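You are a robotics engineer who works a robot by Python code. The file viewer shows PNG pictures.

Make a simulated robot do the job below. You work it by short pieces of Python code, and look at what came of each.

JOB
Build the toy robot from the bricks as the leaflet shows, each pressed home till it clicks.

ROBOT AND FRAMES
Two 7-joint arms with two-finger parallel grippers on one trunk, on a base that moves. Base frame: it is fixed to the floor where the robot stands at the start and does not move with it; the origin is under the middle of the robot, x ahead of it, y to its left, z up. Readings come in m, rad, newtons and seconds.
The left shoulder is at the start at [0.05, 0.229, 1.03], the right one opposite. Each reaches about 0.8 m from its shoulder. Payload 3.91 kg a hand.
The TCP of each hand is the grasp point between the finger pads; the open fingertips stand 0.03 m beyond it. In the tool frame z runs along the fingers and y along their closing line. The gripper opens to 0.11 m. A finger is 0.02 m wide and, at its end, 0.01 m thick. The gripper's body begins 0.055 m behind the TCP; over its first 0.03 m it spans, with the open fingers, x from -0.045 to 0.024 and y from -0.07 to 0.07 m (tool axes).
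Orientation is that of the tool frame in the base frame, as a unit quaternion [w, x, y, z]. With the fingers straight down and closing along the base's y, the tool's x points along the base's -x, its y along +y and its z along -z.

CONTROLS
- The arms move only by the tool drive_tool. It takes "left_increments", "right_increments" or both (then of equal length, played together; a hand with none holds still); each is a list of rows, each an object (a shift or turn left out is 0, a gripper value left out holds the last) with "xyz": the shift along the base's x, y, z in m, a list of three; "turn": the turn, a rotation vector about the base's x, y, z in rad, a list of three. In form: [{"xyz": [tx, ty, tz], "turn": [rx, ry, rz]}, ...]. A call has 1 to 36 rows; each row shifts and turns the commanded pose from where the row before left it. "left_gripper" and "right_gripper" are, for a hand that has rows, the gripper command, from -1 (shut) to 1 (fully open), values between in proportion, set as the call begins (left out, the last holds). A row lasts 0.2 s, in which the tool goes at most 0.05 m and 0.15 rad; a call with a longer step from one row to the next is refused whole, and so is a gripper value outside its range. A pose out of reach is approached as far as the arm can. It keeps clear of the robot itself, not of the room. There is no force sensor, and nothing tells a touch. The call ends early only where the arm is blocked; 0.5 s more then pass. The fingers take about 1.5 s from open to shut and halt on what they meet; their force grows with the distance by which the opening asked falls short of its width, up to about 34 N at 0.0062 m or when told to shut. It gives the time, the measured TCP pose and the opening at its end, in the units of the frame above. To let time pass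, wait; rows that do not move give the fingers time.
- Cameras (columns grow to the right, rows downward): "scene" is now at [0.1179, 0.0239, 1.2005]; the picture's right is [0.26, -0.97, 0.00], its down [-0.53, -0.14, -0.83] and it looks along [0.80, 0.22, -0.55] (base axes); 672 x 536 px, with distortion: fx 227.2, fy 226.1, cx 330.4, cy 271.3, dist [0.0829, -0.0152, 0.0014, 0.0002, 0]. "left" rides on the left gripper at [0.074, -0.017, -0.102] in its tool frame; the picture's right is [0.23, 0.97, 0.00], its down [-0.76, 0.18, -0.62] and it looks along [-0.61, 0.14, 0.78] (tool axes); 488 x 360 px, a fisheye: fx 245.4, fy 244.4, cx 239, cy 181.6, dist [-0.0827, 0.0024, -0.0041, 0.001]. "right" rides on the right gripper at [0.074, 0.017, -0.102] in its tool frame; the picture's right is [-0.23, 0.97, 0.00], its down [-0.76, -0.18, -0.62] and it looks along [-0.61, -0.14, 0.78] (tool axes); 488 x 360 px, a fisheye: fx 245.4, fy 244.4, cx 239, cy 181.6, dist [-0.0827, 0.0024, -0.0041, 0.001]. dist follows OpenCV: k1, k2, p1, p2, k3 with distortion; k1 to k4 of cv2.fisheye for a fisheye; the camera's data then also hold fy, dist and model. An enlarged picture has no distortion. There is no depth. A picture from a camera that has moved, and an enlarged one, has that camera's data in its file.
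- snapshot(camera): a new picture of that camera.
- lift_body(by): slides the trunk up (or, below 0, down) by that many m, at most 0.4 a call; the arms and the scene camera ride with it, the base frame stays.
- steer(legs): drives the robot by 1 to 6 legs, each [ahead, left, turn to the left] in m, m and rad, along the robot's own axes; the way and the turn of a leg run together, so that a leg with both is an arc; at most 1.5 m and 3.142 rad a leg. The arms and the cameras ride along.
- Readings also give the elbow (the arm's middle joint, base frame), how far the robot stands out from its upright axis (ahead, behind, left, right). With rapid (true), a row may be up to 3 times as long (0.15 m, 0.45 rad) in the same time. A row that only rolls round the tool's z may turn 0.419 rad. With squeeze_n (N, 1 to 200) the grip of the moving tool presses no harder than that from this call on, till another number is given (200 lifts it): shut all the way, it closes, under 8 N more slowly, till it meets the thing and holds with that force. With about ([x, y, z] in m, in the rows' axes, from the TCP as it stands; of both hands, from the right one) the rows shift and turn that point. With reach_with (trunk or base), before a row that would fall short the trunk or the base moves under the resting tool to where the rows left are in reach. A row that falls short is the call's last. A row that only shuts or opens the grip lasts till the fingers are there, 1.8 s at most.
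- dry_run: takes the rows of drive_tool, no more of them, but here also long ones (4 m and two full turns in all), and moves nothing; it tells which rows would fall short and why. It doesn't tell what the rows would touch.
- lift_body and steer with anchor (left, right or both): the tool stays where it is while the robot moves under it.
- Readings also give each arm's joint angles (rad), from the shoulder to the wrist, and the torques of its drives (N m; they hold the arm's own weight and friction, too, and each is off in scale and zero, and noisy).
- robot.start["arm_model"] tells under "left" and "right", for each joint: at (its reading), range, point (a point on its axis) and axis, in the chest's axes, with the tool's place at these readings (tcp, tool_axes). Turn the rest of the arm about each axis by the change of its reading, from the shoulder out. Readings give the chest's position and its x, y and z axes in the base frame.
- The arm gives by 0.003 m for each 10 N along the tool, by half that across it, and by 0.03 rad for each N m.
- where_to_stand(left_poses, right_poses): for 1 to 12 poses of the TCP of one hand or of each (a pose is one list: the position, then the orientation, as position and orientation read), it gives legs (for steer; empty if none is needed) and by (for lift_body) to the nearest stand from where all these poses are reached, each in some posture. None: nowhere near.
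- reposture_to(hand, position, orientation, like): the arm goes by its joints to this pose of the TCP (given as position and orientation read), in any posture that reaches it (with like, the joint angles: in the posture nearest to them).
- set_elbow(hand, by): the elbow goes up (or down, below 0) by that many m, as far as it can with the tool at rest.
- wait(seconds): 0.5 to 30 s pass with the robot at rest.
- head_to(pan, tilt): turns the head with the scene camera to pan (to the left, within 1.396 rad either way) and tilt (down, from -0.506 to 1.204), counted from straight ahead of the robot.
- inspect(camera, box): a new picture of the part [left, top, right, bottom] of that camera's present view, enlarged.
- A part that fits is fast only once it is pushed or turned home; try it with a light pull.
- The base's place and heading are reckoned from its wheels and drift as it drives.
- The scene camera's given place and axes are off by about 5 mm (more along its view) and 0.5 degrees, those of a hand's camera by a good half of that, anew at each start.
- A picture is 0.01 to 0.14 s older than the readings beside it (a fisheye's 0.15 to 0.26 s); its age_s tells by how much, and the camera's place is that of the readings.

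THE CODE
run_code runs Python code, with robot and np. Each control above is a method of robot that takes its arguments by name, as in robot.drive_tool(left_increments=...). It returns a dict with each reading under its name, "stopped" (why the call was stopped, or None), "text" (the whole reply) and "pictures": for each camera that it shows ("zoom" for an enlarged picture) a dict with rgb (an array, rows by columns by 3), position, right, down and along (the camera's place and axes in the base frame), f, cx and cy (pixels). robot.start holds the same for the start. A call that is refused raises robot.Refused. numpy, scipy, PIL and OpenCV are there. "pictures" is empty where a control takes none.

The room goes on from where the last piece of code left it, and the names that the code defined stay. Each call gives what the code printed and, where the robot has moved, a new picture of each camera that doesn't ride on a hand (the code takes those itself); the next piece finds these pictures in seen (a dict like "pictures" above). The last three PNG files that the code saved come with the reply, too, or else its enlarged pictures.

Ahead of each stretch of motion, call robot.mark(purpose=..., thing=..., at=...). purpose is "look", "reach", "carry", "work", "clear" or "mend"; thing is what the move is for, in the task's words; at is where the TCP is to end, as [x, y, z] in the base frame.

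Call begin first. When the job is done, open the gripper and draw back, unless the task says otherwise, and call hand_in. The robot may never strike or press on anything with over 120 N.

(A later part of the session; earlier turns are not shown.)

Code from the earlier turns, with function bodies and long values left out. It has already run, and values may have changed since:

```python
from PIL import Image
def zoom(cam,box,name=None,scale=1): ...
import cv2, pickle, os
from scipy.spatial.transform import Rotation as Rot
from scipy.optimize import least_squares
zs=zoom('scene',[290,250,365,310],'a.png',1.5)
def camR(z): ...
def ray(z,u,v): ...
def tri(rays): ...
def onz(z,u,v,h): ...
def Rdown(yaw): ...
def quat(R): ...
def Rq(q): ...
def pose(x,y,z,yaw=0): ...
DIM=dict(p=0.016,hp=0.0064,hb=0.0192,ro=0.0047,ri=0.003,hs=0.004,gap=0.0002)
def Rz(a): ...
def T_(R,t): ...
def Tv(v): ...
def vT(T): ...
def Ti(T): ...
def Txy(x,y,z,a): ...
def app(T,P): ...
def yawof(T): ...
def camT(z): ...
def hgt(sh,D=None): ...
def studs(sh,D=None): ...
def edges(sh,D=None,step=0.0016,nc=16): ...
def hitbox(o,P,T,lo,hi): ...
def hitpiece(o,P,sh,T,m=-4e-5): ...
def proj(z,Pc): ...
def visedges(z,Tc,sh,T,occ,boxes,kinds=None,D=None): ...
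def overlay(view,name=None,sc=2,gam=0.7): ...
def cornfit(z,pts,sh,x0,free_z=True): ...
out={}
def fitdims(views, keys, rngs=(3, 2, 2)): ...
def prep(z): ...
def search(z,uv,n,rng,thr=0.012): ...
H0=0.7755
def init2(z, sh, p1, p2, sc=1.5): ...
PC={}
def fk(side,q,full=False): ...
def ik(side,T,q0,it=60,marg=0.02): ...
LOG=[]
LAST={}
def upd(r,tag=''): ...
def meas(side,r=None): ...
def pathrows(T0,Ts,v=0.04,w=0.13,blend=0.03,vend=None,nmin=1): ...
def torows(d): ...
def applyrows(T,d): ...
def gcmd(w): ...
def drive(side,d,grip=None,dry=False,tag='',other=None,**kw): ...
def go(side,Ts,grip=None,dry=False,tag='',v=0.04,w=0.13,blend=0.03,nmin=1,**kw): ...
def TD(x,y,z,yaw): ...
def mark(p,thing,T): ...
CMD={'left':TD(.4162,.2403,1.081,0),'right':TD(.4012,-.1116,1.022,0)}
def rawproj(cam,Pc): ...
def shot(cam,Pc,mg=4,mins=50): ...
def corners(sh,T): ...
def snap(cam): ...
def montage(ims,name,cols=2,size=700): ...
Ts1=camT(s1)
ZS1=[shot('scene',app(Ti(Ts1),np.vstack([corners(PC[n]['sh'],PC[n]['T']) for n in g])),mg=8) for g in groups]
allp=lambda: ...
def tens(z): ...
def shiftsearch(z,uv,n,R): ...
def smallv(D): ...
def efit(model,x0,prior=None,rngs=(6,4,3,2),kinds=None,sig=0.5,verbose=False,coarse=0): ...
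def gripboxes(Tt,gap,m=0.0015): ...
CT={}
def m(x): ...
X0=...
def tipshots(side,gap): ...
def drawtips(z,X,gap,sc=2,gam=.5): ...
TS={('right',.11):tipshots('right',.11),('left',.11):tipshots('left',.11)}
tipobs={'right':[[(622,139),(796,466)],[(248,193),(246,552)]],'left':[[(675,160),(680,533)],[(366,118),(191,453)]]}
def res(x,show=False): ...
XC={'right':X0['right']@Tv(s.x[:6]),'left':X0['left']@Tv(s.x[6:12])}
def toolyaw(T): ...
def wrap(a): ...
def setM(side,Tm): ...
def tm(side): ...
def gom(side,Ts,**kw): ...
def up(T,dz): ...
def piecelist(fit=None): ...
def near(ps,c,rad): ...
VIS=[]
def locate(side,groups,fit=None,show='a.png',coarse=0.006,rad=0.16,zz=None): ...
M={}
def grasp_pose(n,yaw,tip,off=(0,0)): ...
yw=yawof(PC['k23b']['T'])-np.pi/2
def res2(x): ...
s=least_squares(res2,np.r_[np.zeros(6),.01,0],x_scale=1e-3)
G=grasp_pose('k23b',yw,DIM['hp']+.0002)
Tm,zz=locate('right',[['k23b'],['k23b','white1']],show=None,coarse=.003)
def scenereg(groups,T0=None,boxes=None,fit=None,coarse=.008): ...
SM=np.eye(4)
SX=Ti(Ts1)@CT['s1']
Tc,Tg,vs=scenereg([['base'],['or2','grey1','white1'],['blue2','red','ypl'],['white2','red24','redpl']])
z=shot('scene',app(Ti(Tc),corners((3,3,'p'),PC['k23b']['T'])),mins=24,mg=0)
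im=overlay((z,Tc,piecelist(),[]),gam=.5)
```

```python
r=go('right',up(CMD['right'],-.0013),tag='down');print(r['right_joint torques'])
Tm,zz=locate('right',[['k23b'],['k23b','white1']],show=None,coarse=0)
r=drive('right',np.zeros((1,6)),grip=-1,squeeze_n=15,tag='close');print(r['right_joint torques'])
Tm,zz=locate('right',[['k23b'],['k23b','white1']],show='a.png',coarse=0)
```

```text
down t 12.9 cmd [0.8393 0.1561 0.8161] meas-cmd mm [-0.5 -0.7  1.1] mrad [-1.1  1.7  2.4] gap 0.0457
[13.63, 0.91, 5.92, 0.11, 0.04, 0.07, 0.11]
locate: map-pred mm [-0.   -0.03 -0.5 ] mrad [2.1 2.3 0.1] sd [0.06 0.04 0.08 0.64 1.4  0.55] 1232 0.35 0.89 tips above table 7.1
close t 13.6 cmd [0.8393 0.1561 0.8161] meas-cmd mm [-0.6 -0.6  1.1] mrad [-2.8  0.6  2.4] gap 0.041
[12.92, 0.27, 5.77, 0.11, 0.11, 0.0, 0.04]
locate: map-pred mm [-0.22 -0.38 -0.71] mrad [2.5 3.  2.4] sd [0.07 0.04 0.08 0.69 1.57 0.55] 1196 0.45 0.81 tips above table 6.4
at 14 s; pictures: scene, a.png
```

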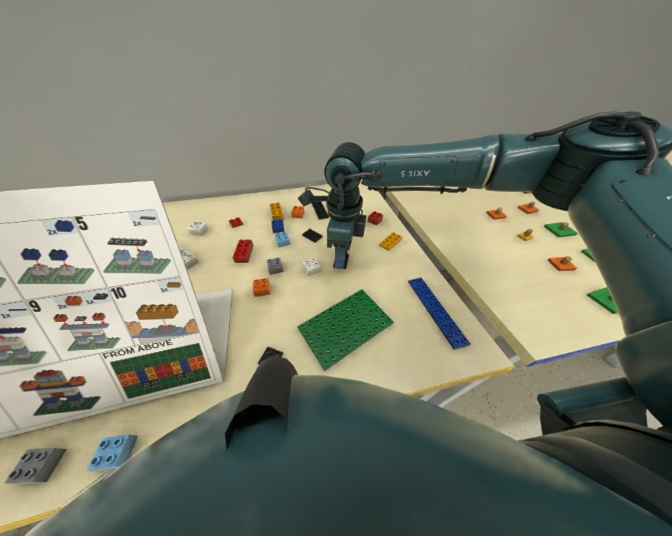

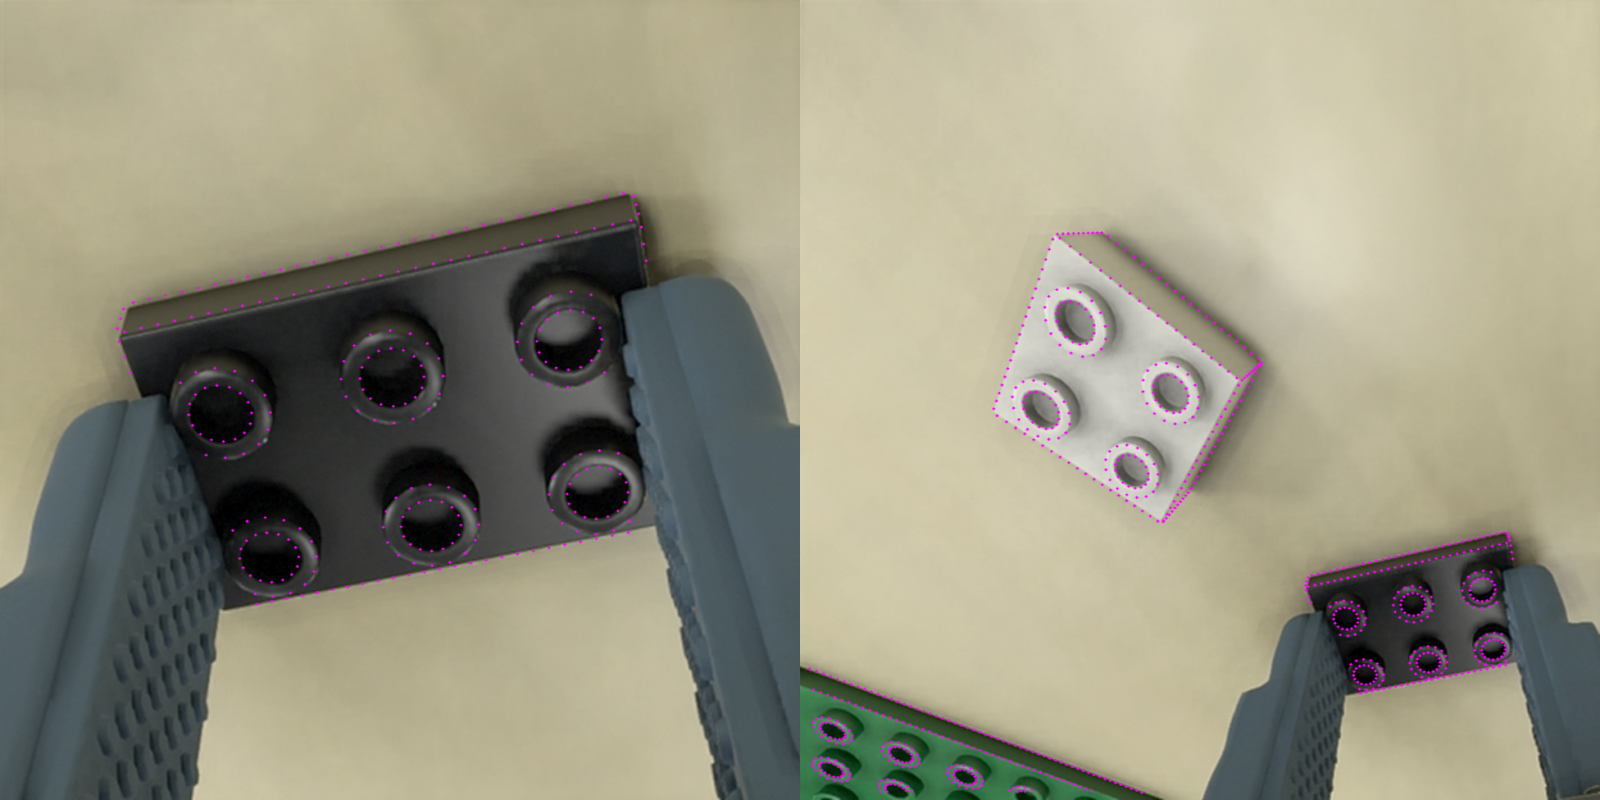

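```python
LIB7=r'''
HELD={}
hp,hb=0.0064,0.0192
def SLOT(n):
    hp,hb=DIM['hp'],DIM['hb']
    S=dict(k23b=(2,-.5,1,0,90),k23a=(-2,-.5,1,0,90),grey1=(2,0,2,0,0),greyF=(-2,0,2,0,0),blue1=(2,0,2,1,0),blue2=(-2,0,2,1,0),k26=(0,0,2,2,0),
      white1=(2,0,3,2,0),red=(0,0,3,2,0),white2=(-2,0,3,2,0),w26=(0,0,3,3,0),b210=(0,0,3,4,0),or2=(4,0,4,4,0),k22=(0,0,4,4,0),or1=(-4,0,4,4,0),
      yel=(0,0,5,4,0),lb1=(1,0,5,5,0),lbF=(-1,0,5,5,0),ypl=(0,0,5,6,0),redpl=(0,0,6,6,0))[n]
    return Txy(S[0]*DIM['p'],S[1]*DIM['p'],S[2]*hp+S[3]*hb,np.radians(S[4]))
TOY=['base']
def take(side,n,Tm=None):
    HELD[side]=dict(n=n,T=Ti(tm(side) if Tm is None else Tm)@PC[n]['T']);PC[n]['held']=True
def symfix(sh,T,Tref):
    """turn T by a symmetry of the piece so that it is nearest to Tref"""
    k=4 if sh[0]==sh[1] else 2
    return max((T@Txy(0,0,0,2*np.pi*i/k) for i in range(k)),key=lambda A:np.trace(A[:3,:3].T@Tref[:3,:3]))
def inhand(side,show='b.png',coarse=.002,sig=(.002,.03),zz=None):
    h=HELD[side];sh=PC[h['n']]['sh'];X=XC[side];gap=LAST[side+'_finger_gap']
    zz=zz or [shot(side,app(Ti(X),corners(sh,h['T'])),mg=8,mins=70)]
    m=lambda x:[(z,X,[(sh,h['T']@Tv(x),1)],gripboxes(np.eye(4),gap,.001)) for z in zz]
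    x,info=efit(m,np.zeros(6),prior=lambda x:x/np.r_[[sig[0]]*3,[sig[1]]*3],coarse=coarse,rngs=(8,5,3,2))
    if show: montage([overlay(v) for v in m(x)],show,cols=len(zz),size=900)
    h['T']=h['T']@Tv(x);D=h['T']@Ti(T_(symfix((2,2),T_(np.diag([-1.,1,-1]),[0,0,0]),h['T'])[:3,:3],[0,0,0]))
    print('inhand: bottom centre in tool mm',np.round(h['T'][:3,3]*1e3,2),'mrad',np.round(vT(D)[3:]*1e3,1),'change',np.round(x*1e3,2),'sd',np.round(info['sd']*1e3,2),info['n'],info['med'],info['inl'])
    return zz
def place_pose(side,dz=0,yawref=None,level=False):
    """tool pose (map) that puts the held piece dz above its place"""
    h=HELD[side];sh=PC[h['n']]['sh'];Tg=PC['base']['T']@SLOT(h['n'])
    yr=yawof(PC['base']['T'])+(0 if side=='right' else np.pi) if yawref is None else yawref
    Tn=TD(0,0,0,yr);Tg=symfix(sh,Tg,Tn@h['T'])
    if level: return up(Tg@Ti(h['T']),dz)
    R=Rdown(yr+wrap(yawof(Tg)-yawof(Tn@h['T'])))
    return up(T_(R,Tg[:3,3]-R@h['T'][:3,3]),dz)
def toyview(side,show='a.png',coarse=.003,wide=.045,hsig=(.001,.01),usehand=True,zz=None,tiltsig=.003,kinds=None):
    """fits tool (against the toy) and held piece together; prints where the piece is from its place"""
    T0=tm(side);X=XC[side];gap=LAST[side+'_finger_gap'];h=HELD[side];sh=PC[h['n']]['sh']
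    if zz is None:
        Tg=PC['base']['T']@SLOT(h['n']);Ci=Ti(T0@X)
        W=np.vstack([corners(sh,T0@h['T']),corners(sh,up(Tg,-.008))])
        zz=[shot(side,app(Ci,W),mg=8,mins=70)]
        W2=np.vstack([W,app(T_(T0[:3,:3],np.r_[T0[:2,3],H0]),[[.045,wide,0],[.045,-wide,0],[-.02,wide,0],[-.02,-wide,0]])])
        zz.append(shot(side,app(Ci,W2),mg=6,mins=70))
    ps=[(PC[n]['sh'],PC[n]['T'],1) for n in TOY]
    def m(x):
        T=T0@Tv(x[:6]);return [(z,T@X,ps+[(sh,T@h['T']@Tv(x[6:]),1)],gripboxes(T,gap,.001)) for z in zz]
    x,info=efit(m,np.zeros(12),prior=lambda x:x/np.r_[.004,.004,.004,tiltsig,tiltsig,.015,[hsig[0]]*3,[hsig[1]]*3],coarse=coarse,rngs=(8,5,3,2),kinds=kinds)
    if show: montage([overlay(v) for v in m(x)],show,cols=2,size=900)
    Tm=T0@Tv(x[:6]);h['T']=h['T']@Tv(x[6:])
    VIS.append(dict(side=side,Tm=Tm,cmd=CMD[side].copy(),meas=meas(side),given=camT(zz[0]),q=LAST[side+'_joint angles'],A=info['A'],t=LAST['time_s']))
    Tp=Tm@h['T'];Tg=symfix(sh,PC['base']['T']@SLOT(h['n']),Tp);B=PC['base']['T'][:3,:3]
    e=np.r_[B.T@(Tp[:3,3]-Tg[:3,3]),B.T@Rot.from_matrix(Tp[:3,:3]@Tg[:3,:3].T).as_rotvec()]
    print('toyview: tool-pred',np.round((Tm[:3,3]-T0[:3,3])*1e3,2),np.round(Rot.from_matrix(Tm[:3,:3]@T0[:3,:3].T).as_rotvec()*1e3,1),'hand change',np.round(x[6:]*1e3,2),'fit',info['n'],info['med'],info['inl'])
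    print('  piece-place (toy axes) mm',np.round(e[:3]*1e3,2),'mrad',np.round(e[3:]*1e3,1),'sd',np.round(info['sd']*1e3,2))
    return Tm,e,zz
'''
exec(LIB7)
take('right','k23b',Tm)
zz=inhand('right',show=None)
P1=place_pose('right',.009)
way=[up(tm('right'),.035),up(P1,.03),P1]
r=gom('right',way,dry=True,blend=.02)
if 'short' not in r['text']:
    mark('carry','black 2x3 plate',M['right']@place_pose('right'))
    r=gom('right',way,tag='carry',blend=.02,v=.03);print(r['right_joint torques'])
    inhand('right')
    Tm,e,zz=toyview('right')
```

```text
inhand: bottom centre in tool mm [-0.32 -0.11 37.45] mrad [0.4 7.2 0.9] change [-0.16 -0.69 -1.04  8.28  4.12  2.23] sd [0.1  0.15 0.24 4.18 8.15 4.22] 292 0.56 0.72
dry 9 every row is in reach
carry t 15.8 cmd [0.6744 0.1561 0.8323] meas-cmd mm [-2.6 -1.8 -2. ] mrad [-2.8 -0.5  5.3] gap 0.0406
[10.21, 0.3, 5.68, -0.14, 0.08, -0.06, 0.09]
inhand: bottom centre in tool mm [-0.33 -0.19 37.55] mrad [6.7 1.2 3. ] change [-0.07 -0.01 -0.1  -5.96  6.3  -2.12] sd [0.08 0.13 0.21 4.06 6.94 3.47] 303 0.43 0.81
toyview: tool-pred [-1.15  0.53  1.63] [-3.1  0.7 -3.8] hand change [ 0.01  0.04  0.09 -2.01 -0.48  0.12] fit 2243 0.5 0.83
  piece-place (toy axes) mm [-0.86 -0.99 10.62] mrad [-8.  -3.4 -5.8] sd [0.04 0.07 0.06 1.57 0.96 0.47 0.06 0.11 0.18 3.42 5.13 2.6 ]
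at 16 s; pictures: scene, b.png, a.png
```

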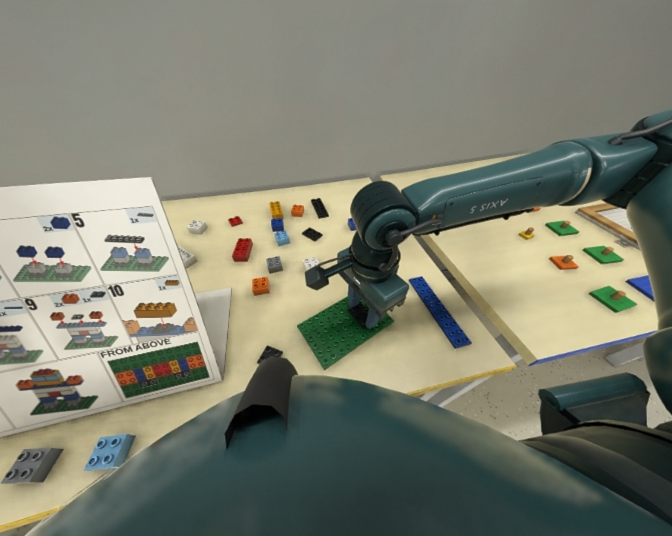

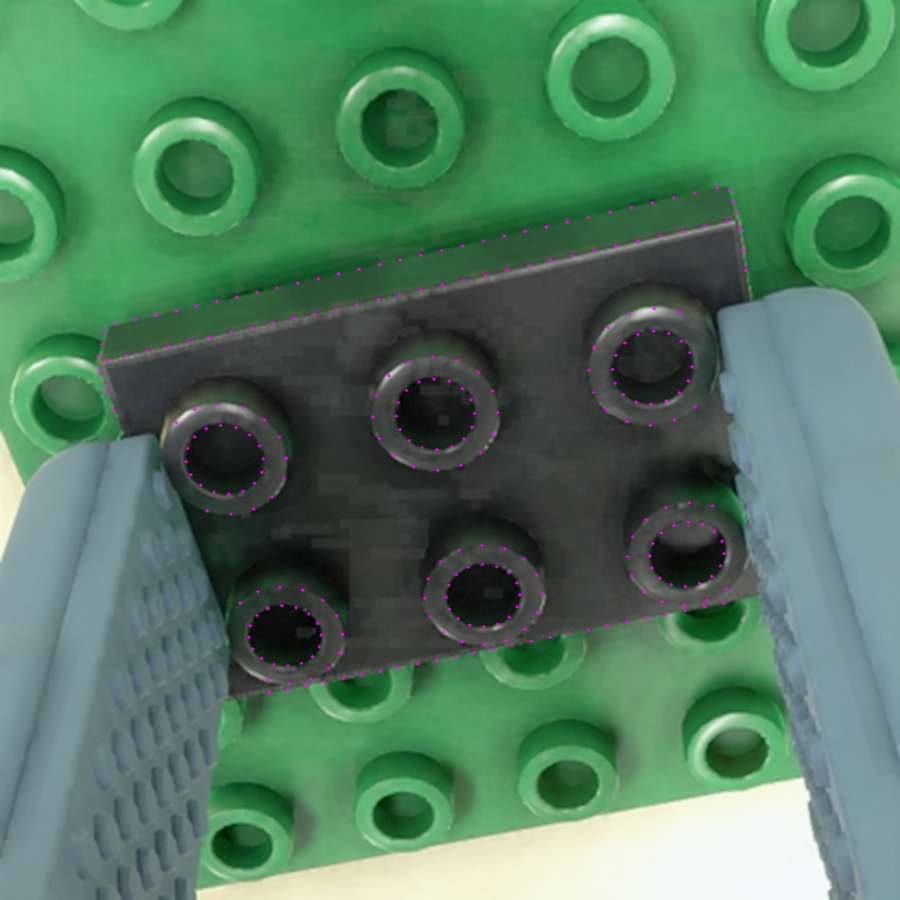

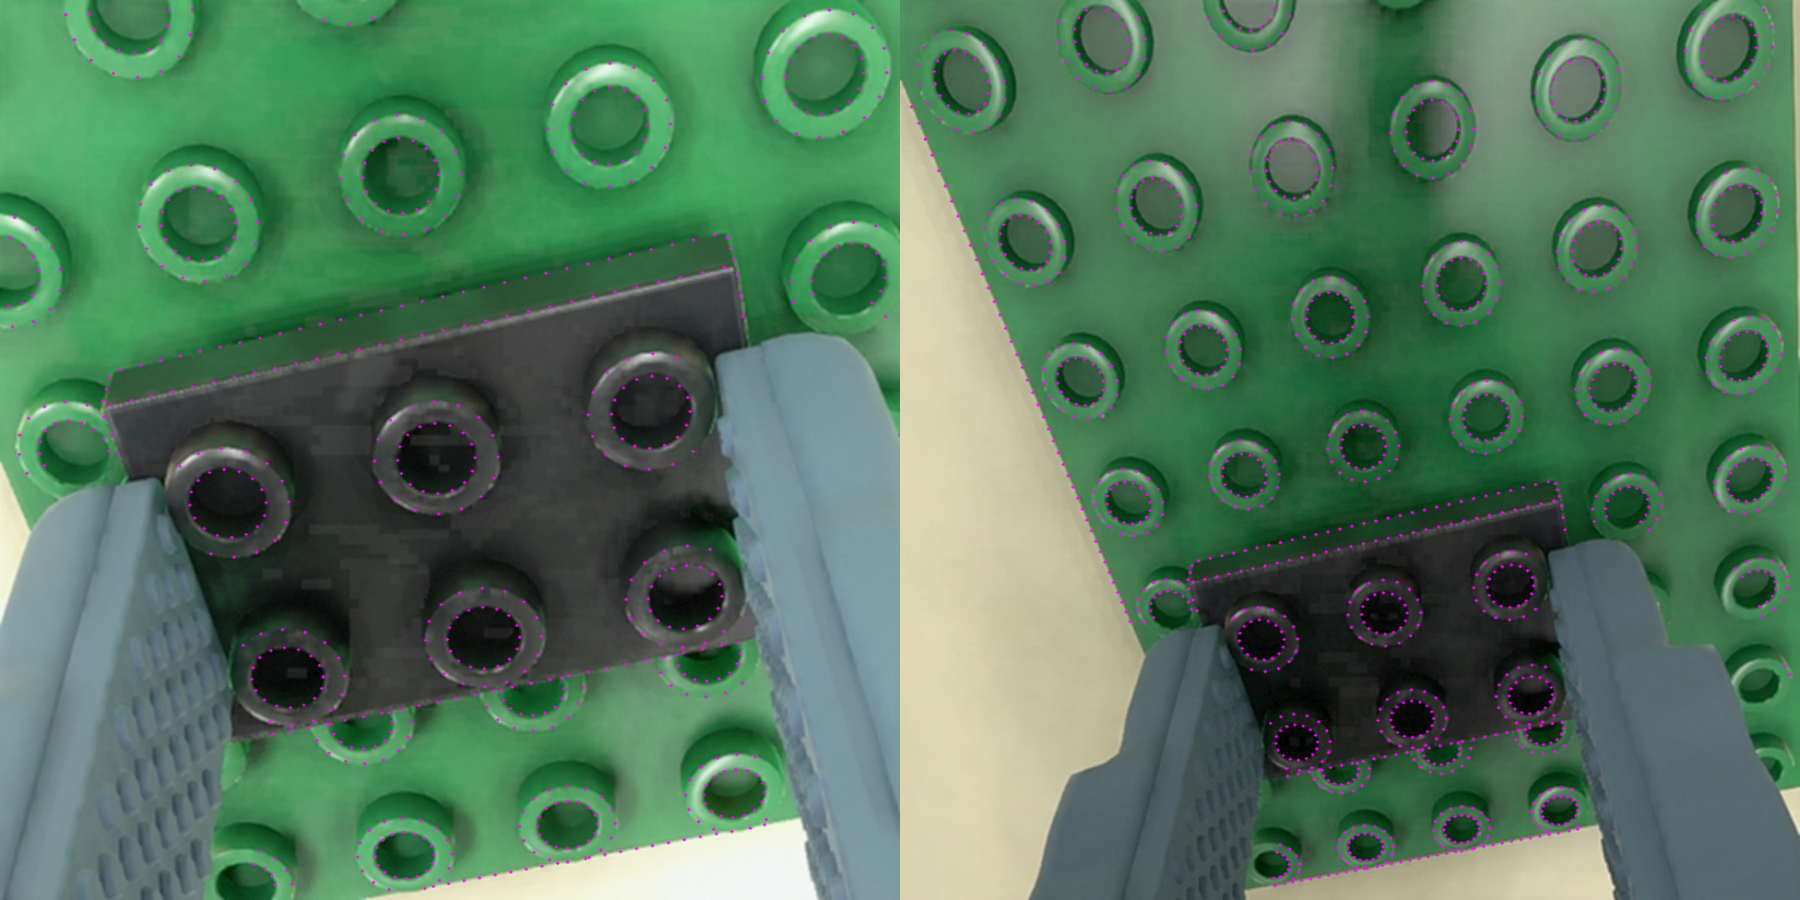

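```python
def asgiven(z,Tc):
    z=dict(z);z.update(position=Tc[:3,3],right=Tc[:3,0],down=Tc[:3,1],along=Tc[:3,2]);return z
Tc=Tm@XC['right'];hb_=[(Tm@HELD['right']['T'],[-.025,-.017,-.001],[.025,.017,.011])]
gb=gripboxes(Tm,.0406)
x=fitdims([(asgiven(zz[1],Tc),(10,6,'p'),PC['base']['T'],gb+hb_),(asgiven(zz[0],Tc),(3,2,'p'),Tm@HELD['right']['T'],gb),(zs,(10,6,'p'),out['a'],[]),(asgiven(ZS1[0],CT['s1']),(10,6,'p'),PC['base']['T'],[])],['hp','ro','ri','hs','gap'],rngs=(4,3))
print(x[5:].reshape(-1,6)*1e3)
setM('right',Tm)
r=gom('right',place_pose('right',.0052),tag='lower',v=.005);print(r['right_joint torques'])
Tm,e,zz=toyview('right',coarse=0)
```

```text
{'hp': np.float64(6.05), 'ro': np.float64(4.55), 'ri': np.float64(2.96), 'hs': np.float64(4.19), 'gap': np.float64(0.51)} 0.19459502314146962
{'hp': np.float64(6.04), 'ro': np.float64(4.56), 'ri': np.float64(2.96), 'hs': np.float64(4.2), 'gap': np.float64(0.51)} 0.1899994995700061
[[-0.0275 -0.0089 -0.0172 -0.7379  0.0976 -0.314 ]
 [ 0.0955  0.1741  0.3642 -0.9118 -4.9624  2.7066]
 [-0.1327 -1.3428  1.2005 -0.3798  0.0735  0.1521]
 [-0.0282 -0.045   0.1246  2.7847 -0.6584  0.2476]]
lower t 16.6 cmd [0.6756 0.1556 0.8269] meas-cmd mm [-1.3 -0.9 -1.6] mrad [-1.7  1.1  3.9] gap 0.0406
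[9.91, 0.45, 5.26, 0.06, -0.02, 0.01, 0.02]
toyview: tool-pred [ 0.06 -0.27 -1.8 ] [-2.6  0.8 -4.2] hand change [-0.   -0.02  0.01 -1.52 -1.08  0.61] fit 2238 0.51 0.84
  piece-place (toy axes) mm [ 0.38 -0.12  3.41] mrad [-6.8 -4.4 -3.6] sd [0.04 0.06 0.06 1.55 0.97 0.45 0.06 0.12 0.19 3.51 5.14 2.6 ]
at 17 s; pictures: scene, a.png
```

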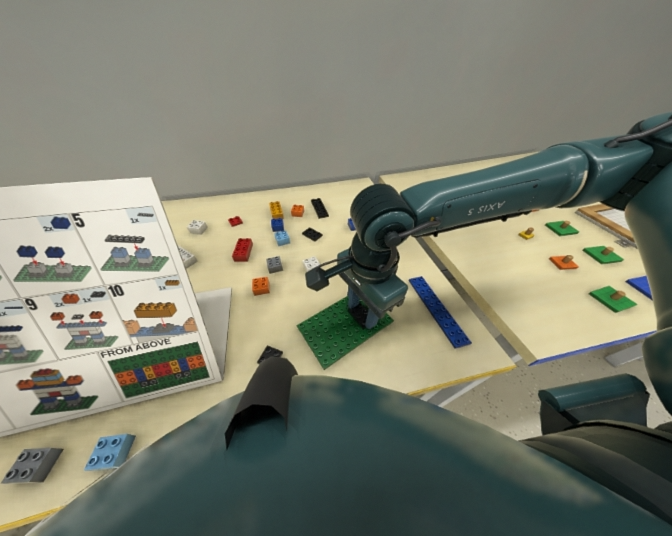

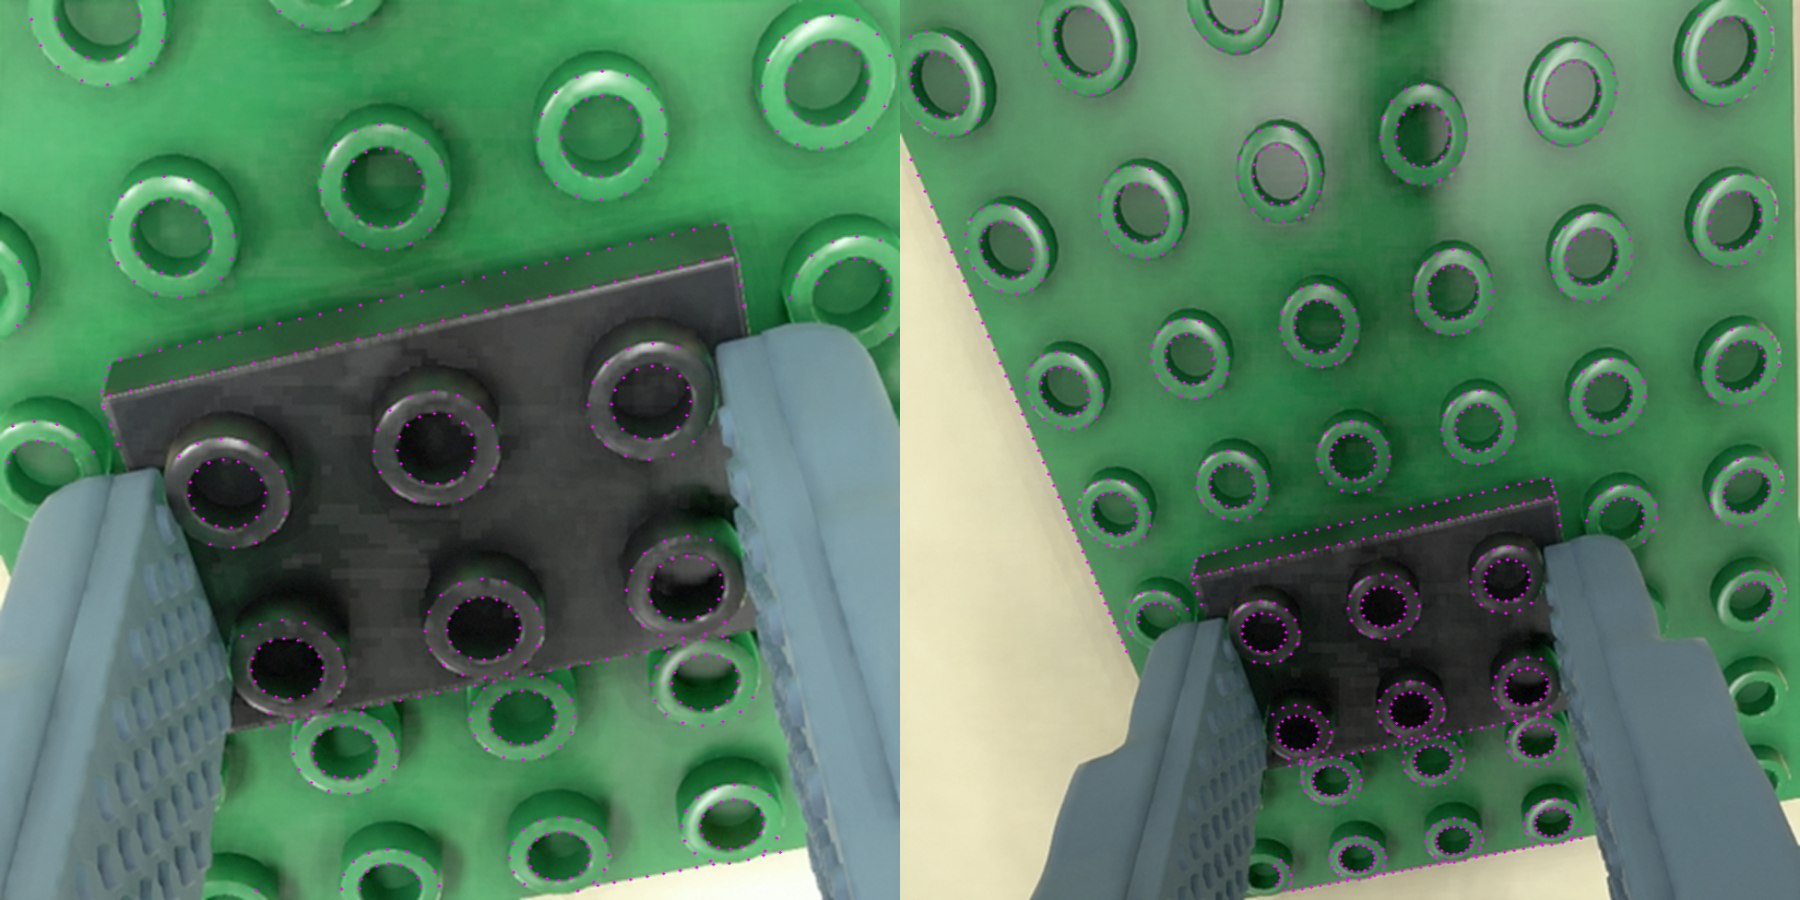

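```python
DIM.update(ri=0.00293,gap=0.00045)
setM('right',Tm)
Tg=place_pose('right',0)
mark('work','black 2x3 plate',M['right']@Tg)
r=gom('right',up(Tg,-.004),tag='press',v=.0025);print(r['right_joint torques'])
Mkeep=M['right'].copy()
setM('right',Tg)
Tm,e,zz=toyview('right',coarse=0.003)
M['right']=Mkeep
```

```text
press t 17.5 cmd [0.6755 0.1559 0.8195] meas-cmd mm [-0.5 -1.9  5.8] mrad [-1.1 -1.7  0.3] gap 0.0406
[6.31, -0.87, 1.86, -0.21, -0.37, -0.39, 0.13]
toyview: tool-pred [ 0.06 -0.33  2.97] [-1.2 -0.  -3.1] hand change [ 0.02  0.02  0.01 -1.27 -2.12  1.23] fit 2266 0.34 0.89
  piece-place (toy axes) mm [ 0.35 -0.07  2.98] mrad [-3.4 -4.7 -1.8] sd [0.03 0.06 0.05 1.44 0.86 0.41 0.06 0.11 0.18 3.38 4.82 2.42]
at 18 s; pictures: scene, a.png
```

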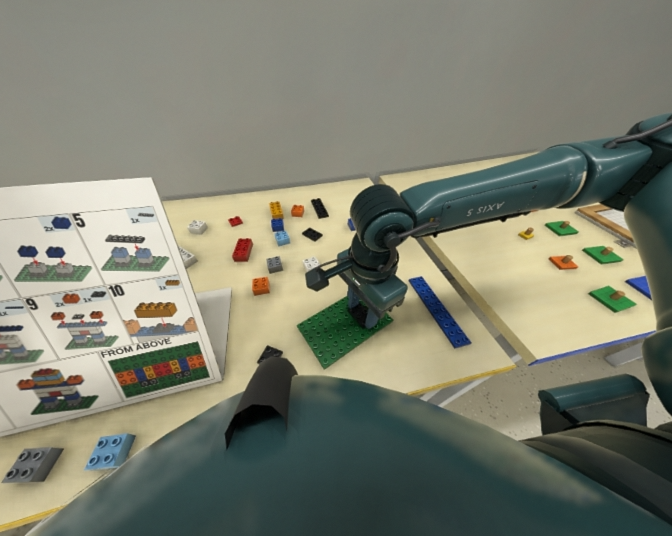

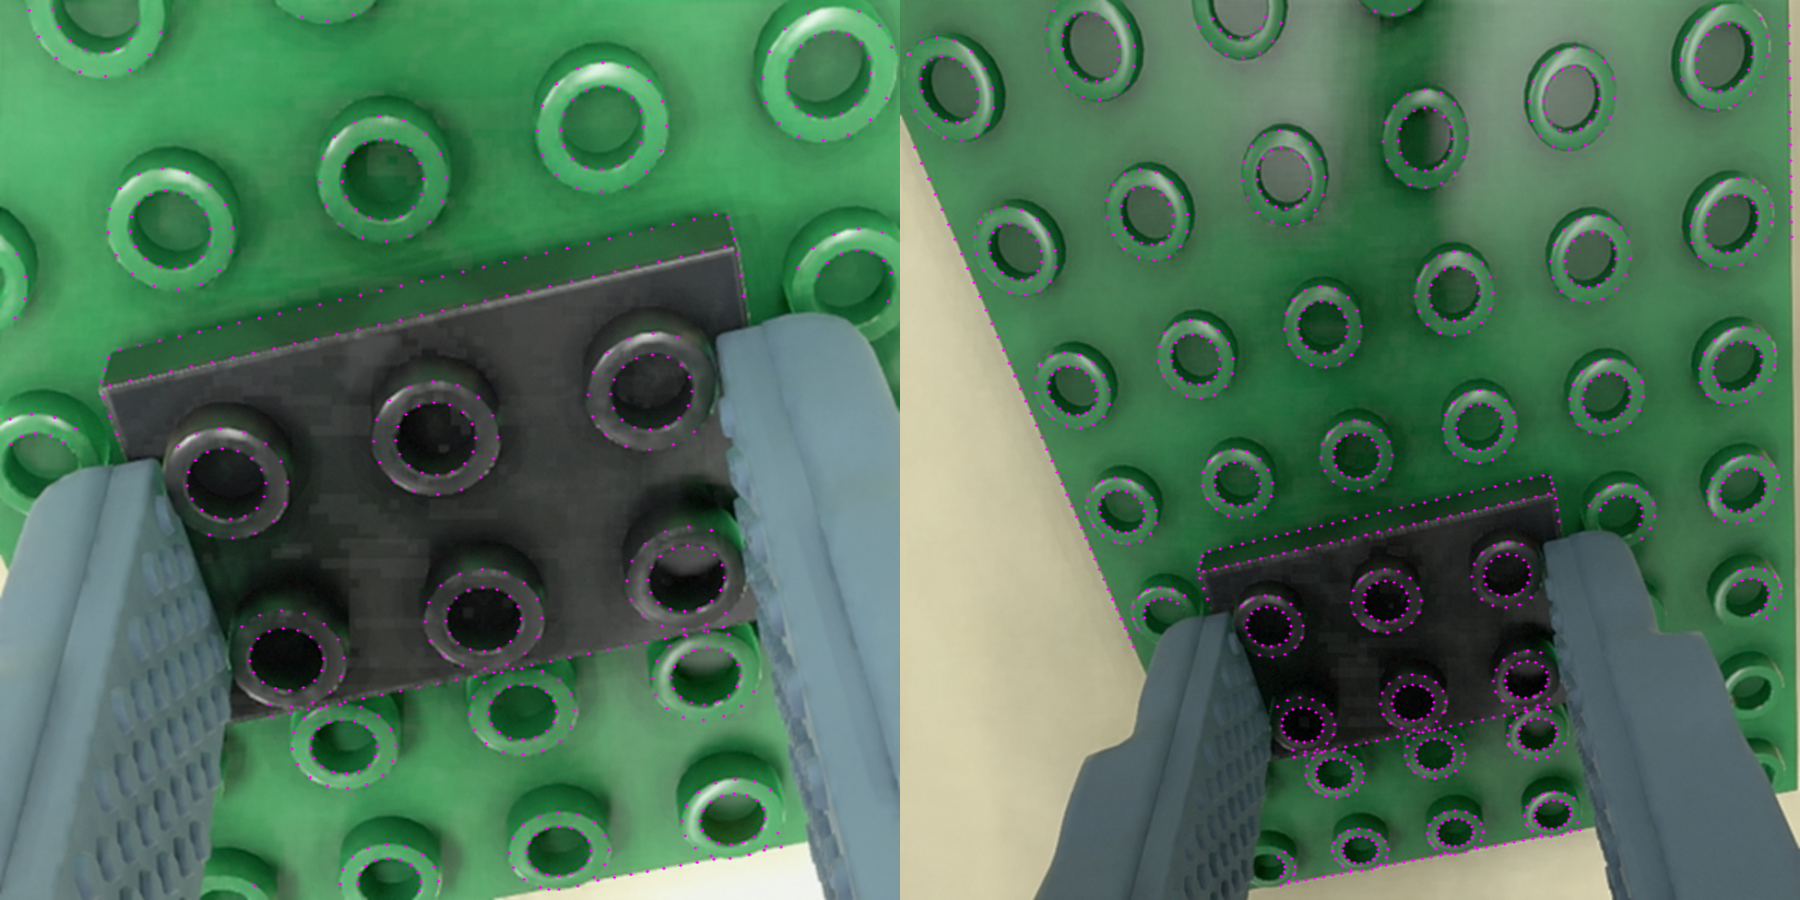

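```python
def force(side,tau0,r=None):
    r=r or LAST;q=r[side+'_joint angles'];Tt,p,a=fk(side,q,True)
    J=np.cross(a,Tt[:3,3]-p);w=1/np.array([.5,.5,.25,.2,.08,.08,.06])
    dt=np.array(r[side+'_joint torques'])-tau0
    fz=-(J[:,2]*w)@(dt*w)/((J[:,2]*w)@(J[:,2]*w))
    return round(float(fz),1),np.round(-np.linalg.lstsq(J*w[:,None],dt*w,rcond=None)[0],1)
tau0=np.array([10.06,.38,5.47,-.04,.03,-.02,.05])
print(force('right',tau0))
def seat(side,show='a.png',coarse=.003,**kw):
    Mk=M[side].copy();Tg=place_pose(side,.0015);setM(side,Tg)
    out=toyview(side,show=show,coarse=coarse,**kw);M[side]=Mk;return out
r=go('right',up(CMD['right'],-.004),tag='press',v=.0015);print(r['right_joint torques'],force('right',tau0))
Tm,e,zz=seat('right')
```

```text
(14.0, array([-1.7, -2. , 16.1]))
press t 18.6 cmd [0.6755 0.1559 0.8155] meas-cmd mm [ 0.7 -2.2  8.2] mrad [-5.5 -1.1  0.3] gap 0.0409
[5.75, -1.25, 2.02, -0.68, -0.38, -0.99, 0.13] (14.0, array([-2.3, -5.1, 17.9]))
toyview: tool-pred [-0.   -0.28 -1.77] [-1.9 -1.5 -1.8] hand change [ 0.03  0.02  0.19 -1.1   0.99 -0.23] fit 2179 0.39 0.89
  piece-place (toy axes) mm [ 0.33 -0.05 -0.08] mrad [-3.3 -7.  -2.1] sd [0.03 0.05 0.05 1.48 0.91 0.42 0.06 0.12 0.19 3.33 4.81 2.46]
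at 19 s; pictures: scene, a.png
```

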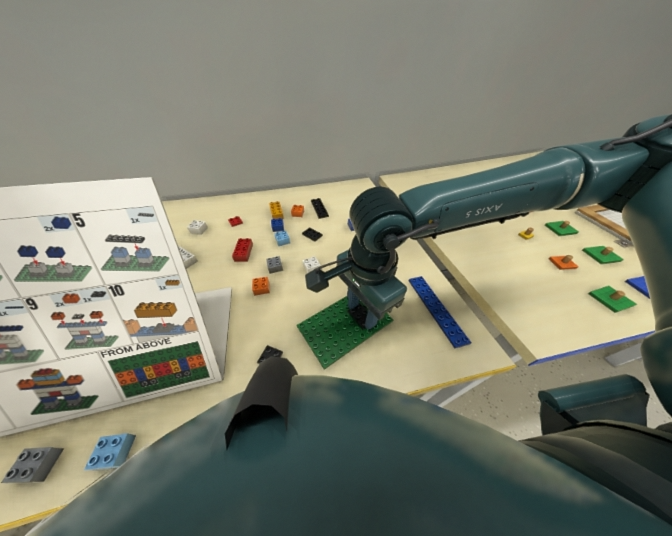

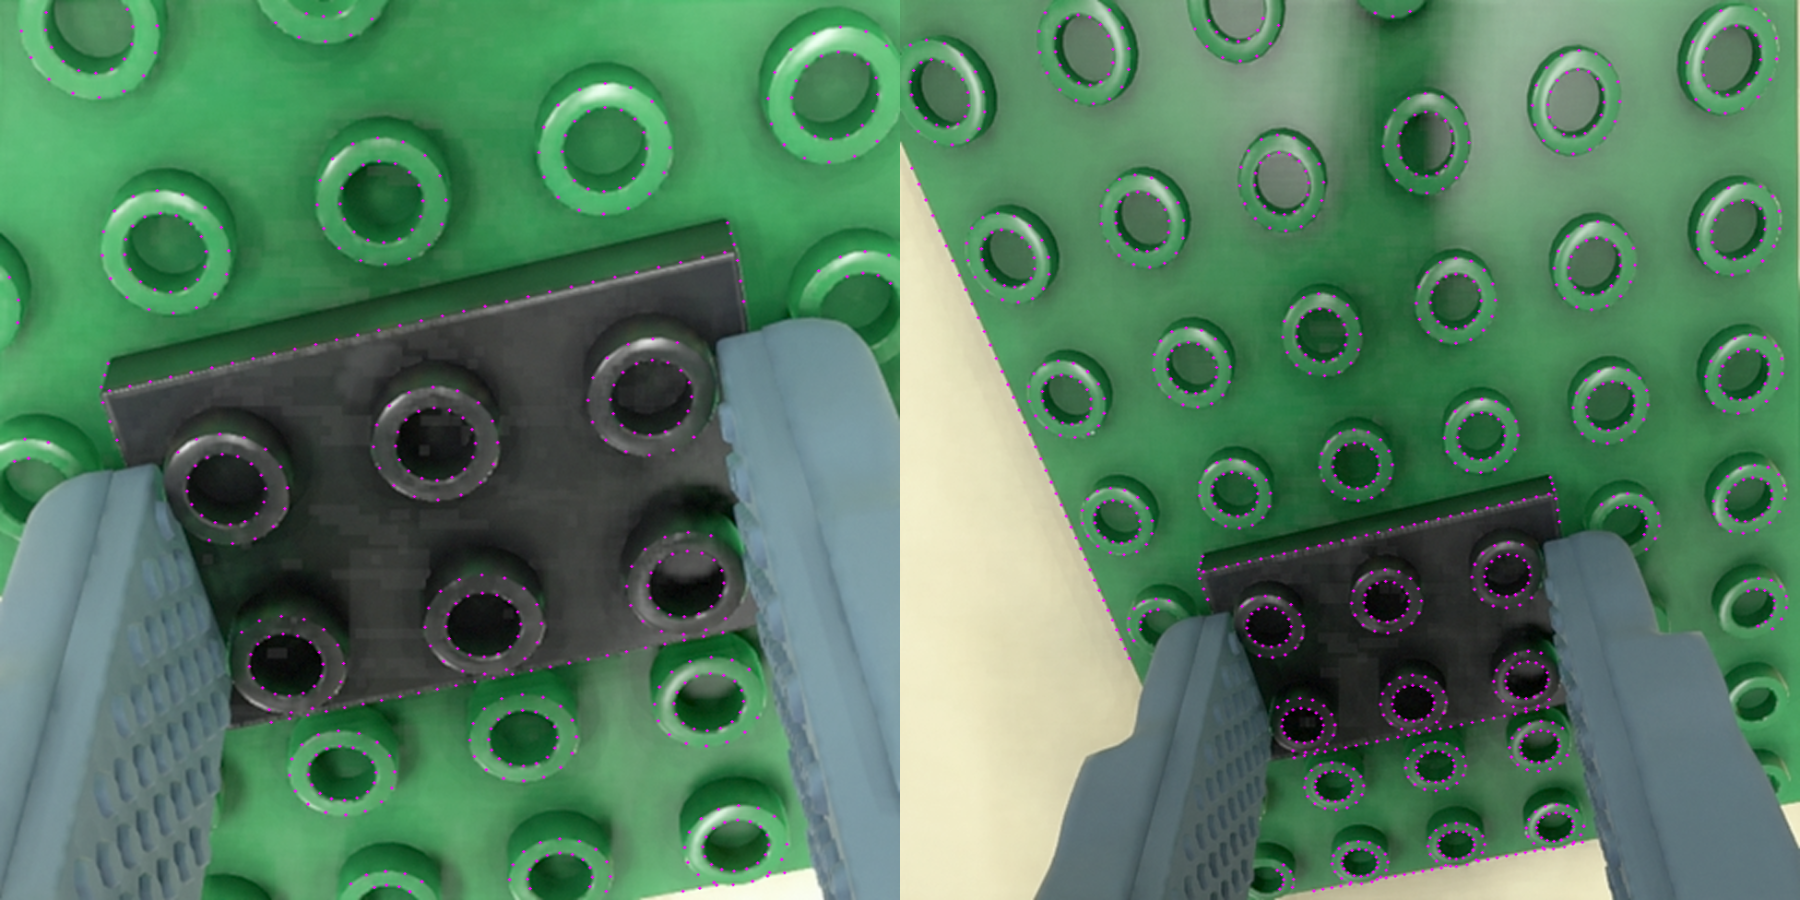

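```python
Tseat=Tm.copy()
r=gom('right',up(place_pose('right',0),.0025),tag='pull',v=.004);print(r['right_joint torques'],force('right',tau0))
Tm,e,zz=seat('right',tiltsig=.02)
Tc,Tg,vs=scenereg([['or2','grey1','white1'],['blue2','red','ypl'],['b210'],['white2','red24','redpl']])
z=shot('scene',app(Ti(Tc),corners(PC['base']['sh'],PC['base']['T'])))
ps=[(PC['k23b']['sh'],PC['base']['T']@SLOT('k23b'),0)]
m=lambda x:[(z,Tc,[((10,6,'p'),PC['base']['T']@Tv(x),1)]+ps,gripboxes(tm('right'),.041,.004))]
x,info=efit(m,np.zeros(6),coarse=.003);print(x*1e3,info['sd']*1e3,info['inl']);overlay(m(x)[0],'b.png');
```

```text
pull t 19.7 cmd [0.6755 0.1558 0.8258] meas-cmd mm [-0.2 -0.2 -0.3] mrad [-3.3  2.2  4.1] gap 0.0409
[10.96, -0.28, 5.89, -0.04, 0.08, 0.05, 0.13] (-2.0, array([ 0.2,  0.3, -2.2]))
toyview: tool-pred [ 0.03 -0.19 -1.64] [-3.7 -1.3 -1.9] hand change [ 0.01  0.01  0.05  0.23 -0.62  0.57] fit 2180 0.38 0.89
  piece-place (toy axes) mm [ 0.32 -0.04 -0.09] mrad [-3.6 -8.3 -1.3] sd [0.03 0.06 0.05 1.68 0.95 0.44 0.06 0.12 0.19 3.37 4.81 2.47]
scenereg [ 0.16 -0.71  0.39] [1.2 0.8 0.5] 2877 0.27 0.96
[-0.7295  1.414   2.4067 -0.5676  2.951   7.3493] [0.0711 0.107  0.2218 1.7938 1.9218 0.6705] 0.91
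at 20 s; pictures: scene, a.png, b.png
```

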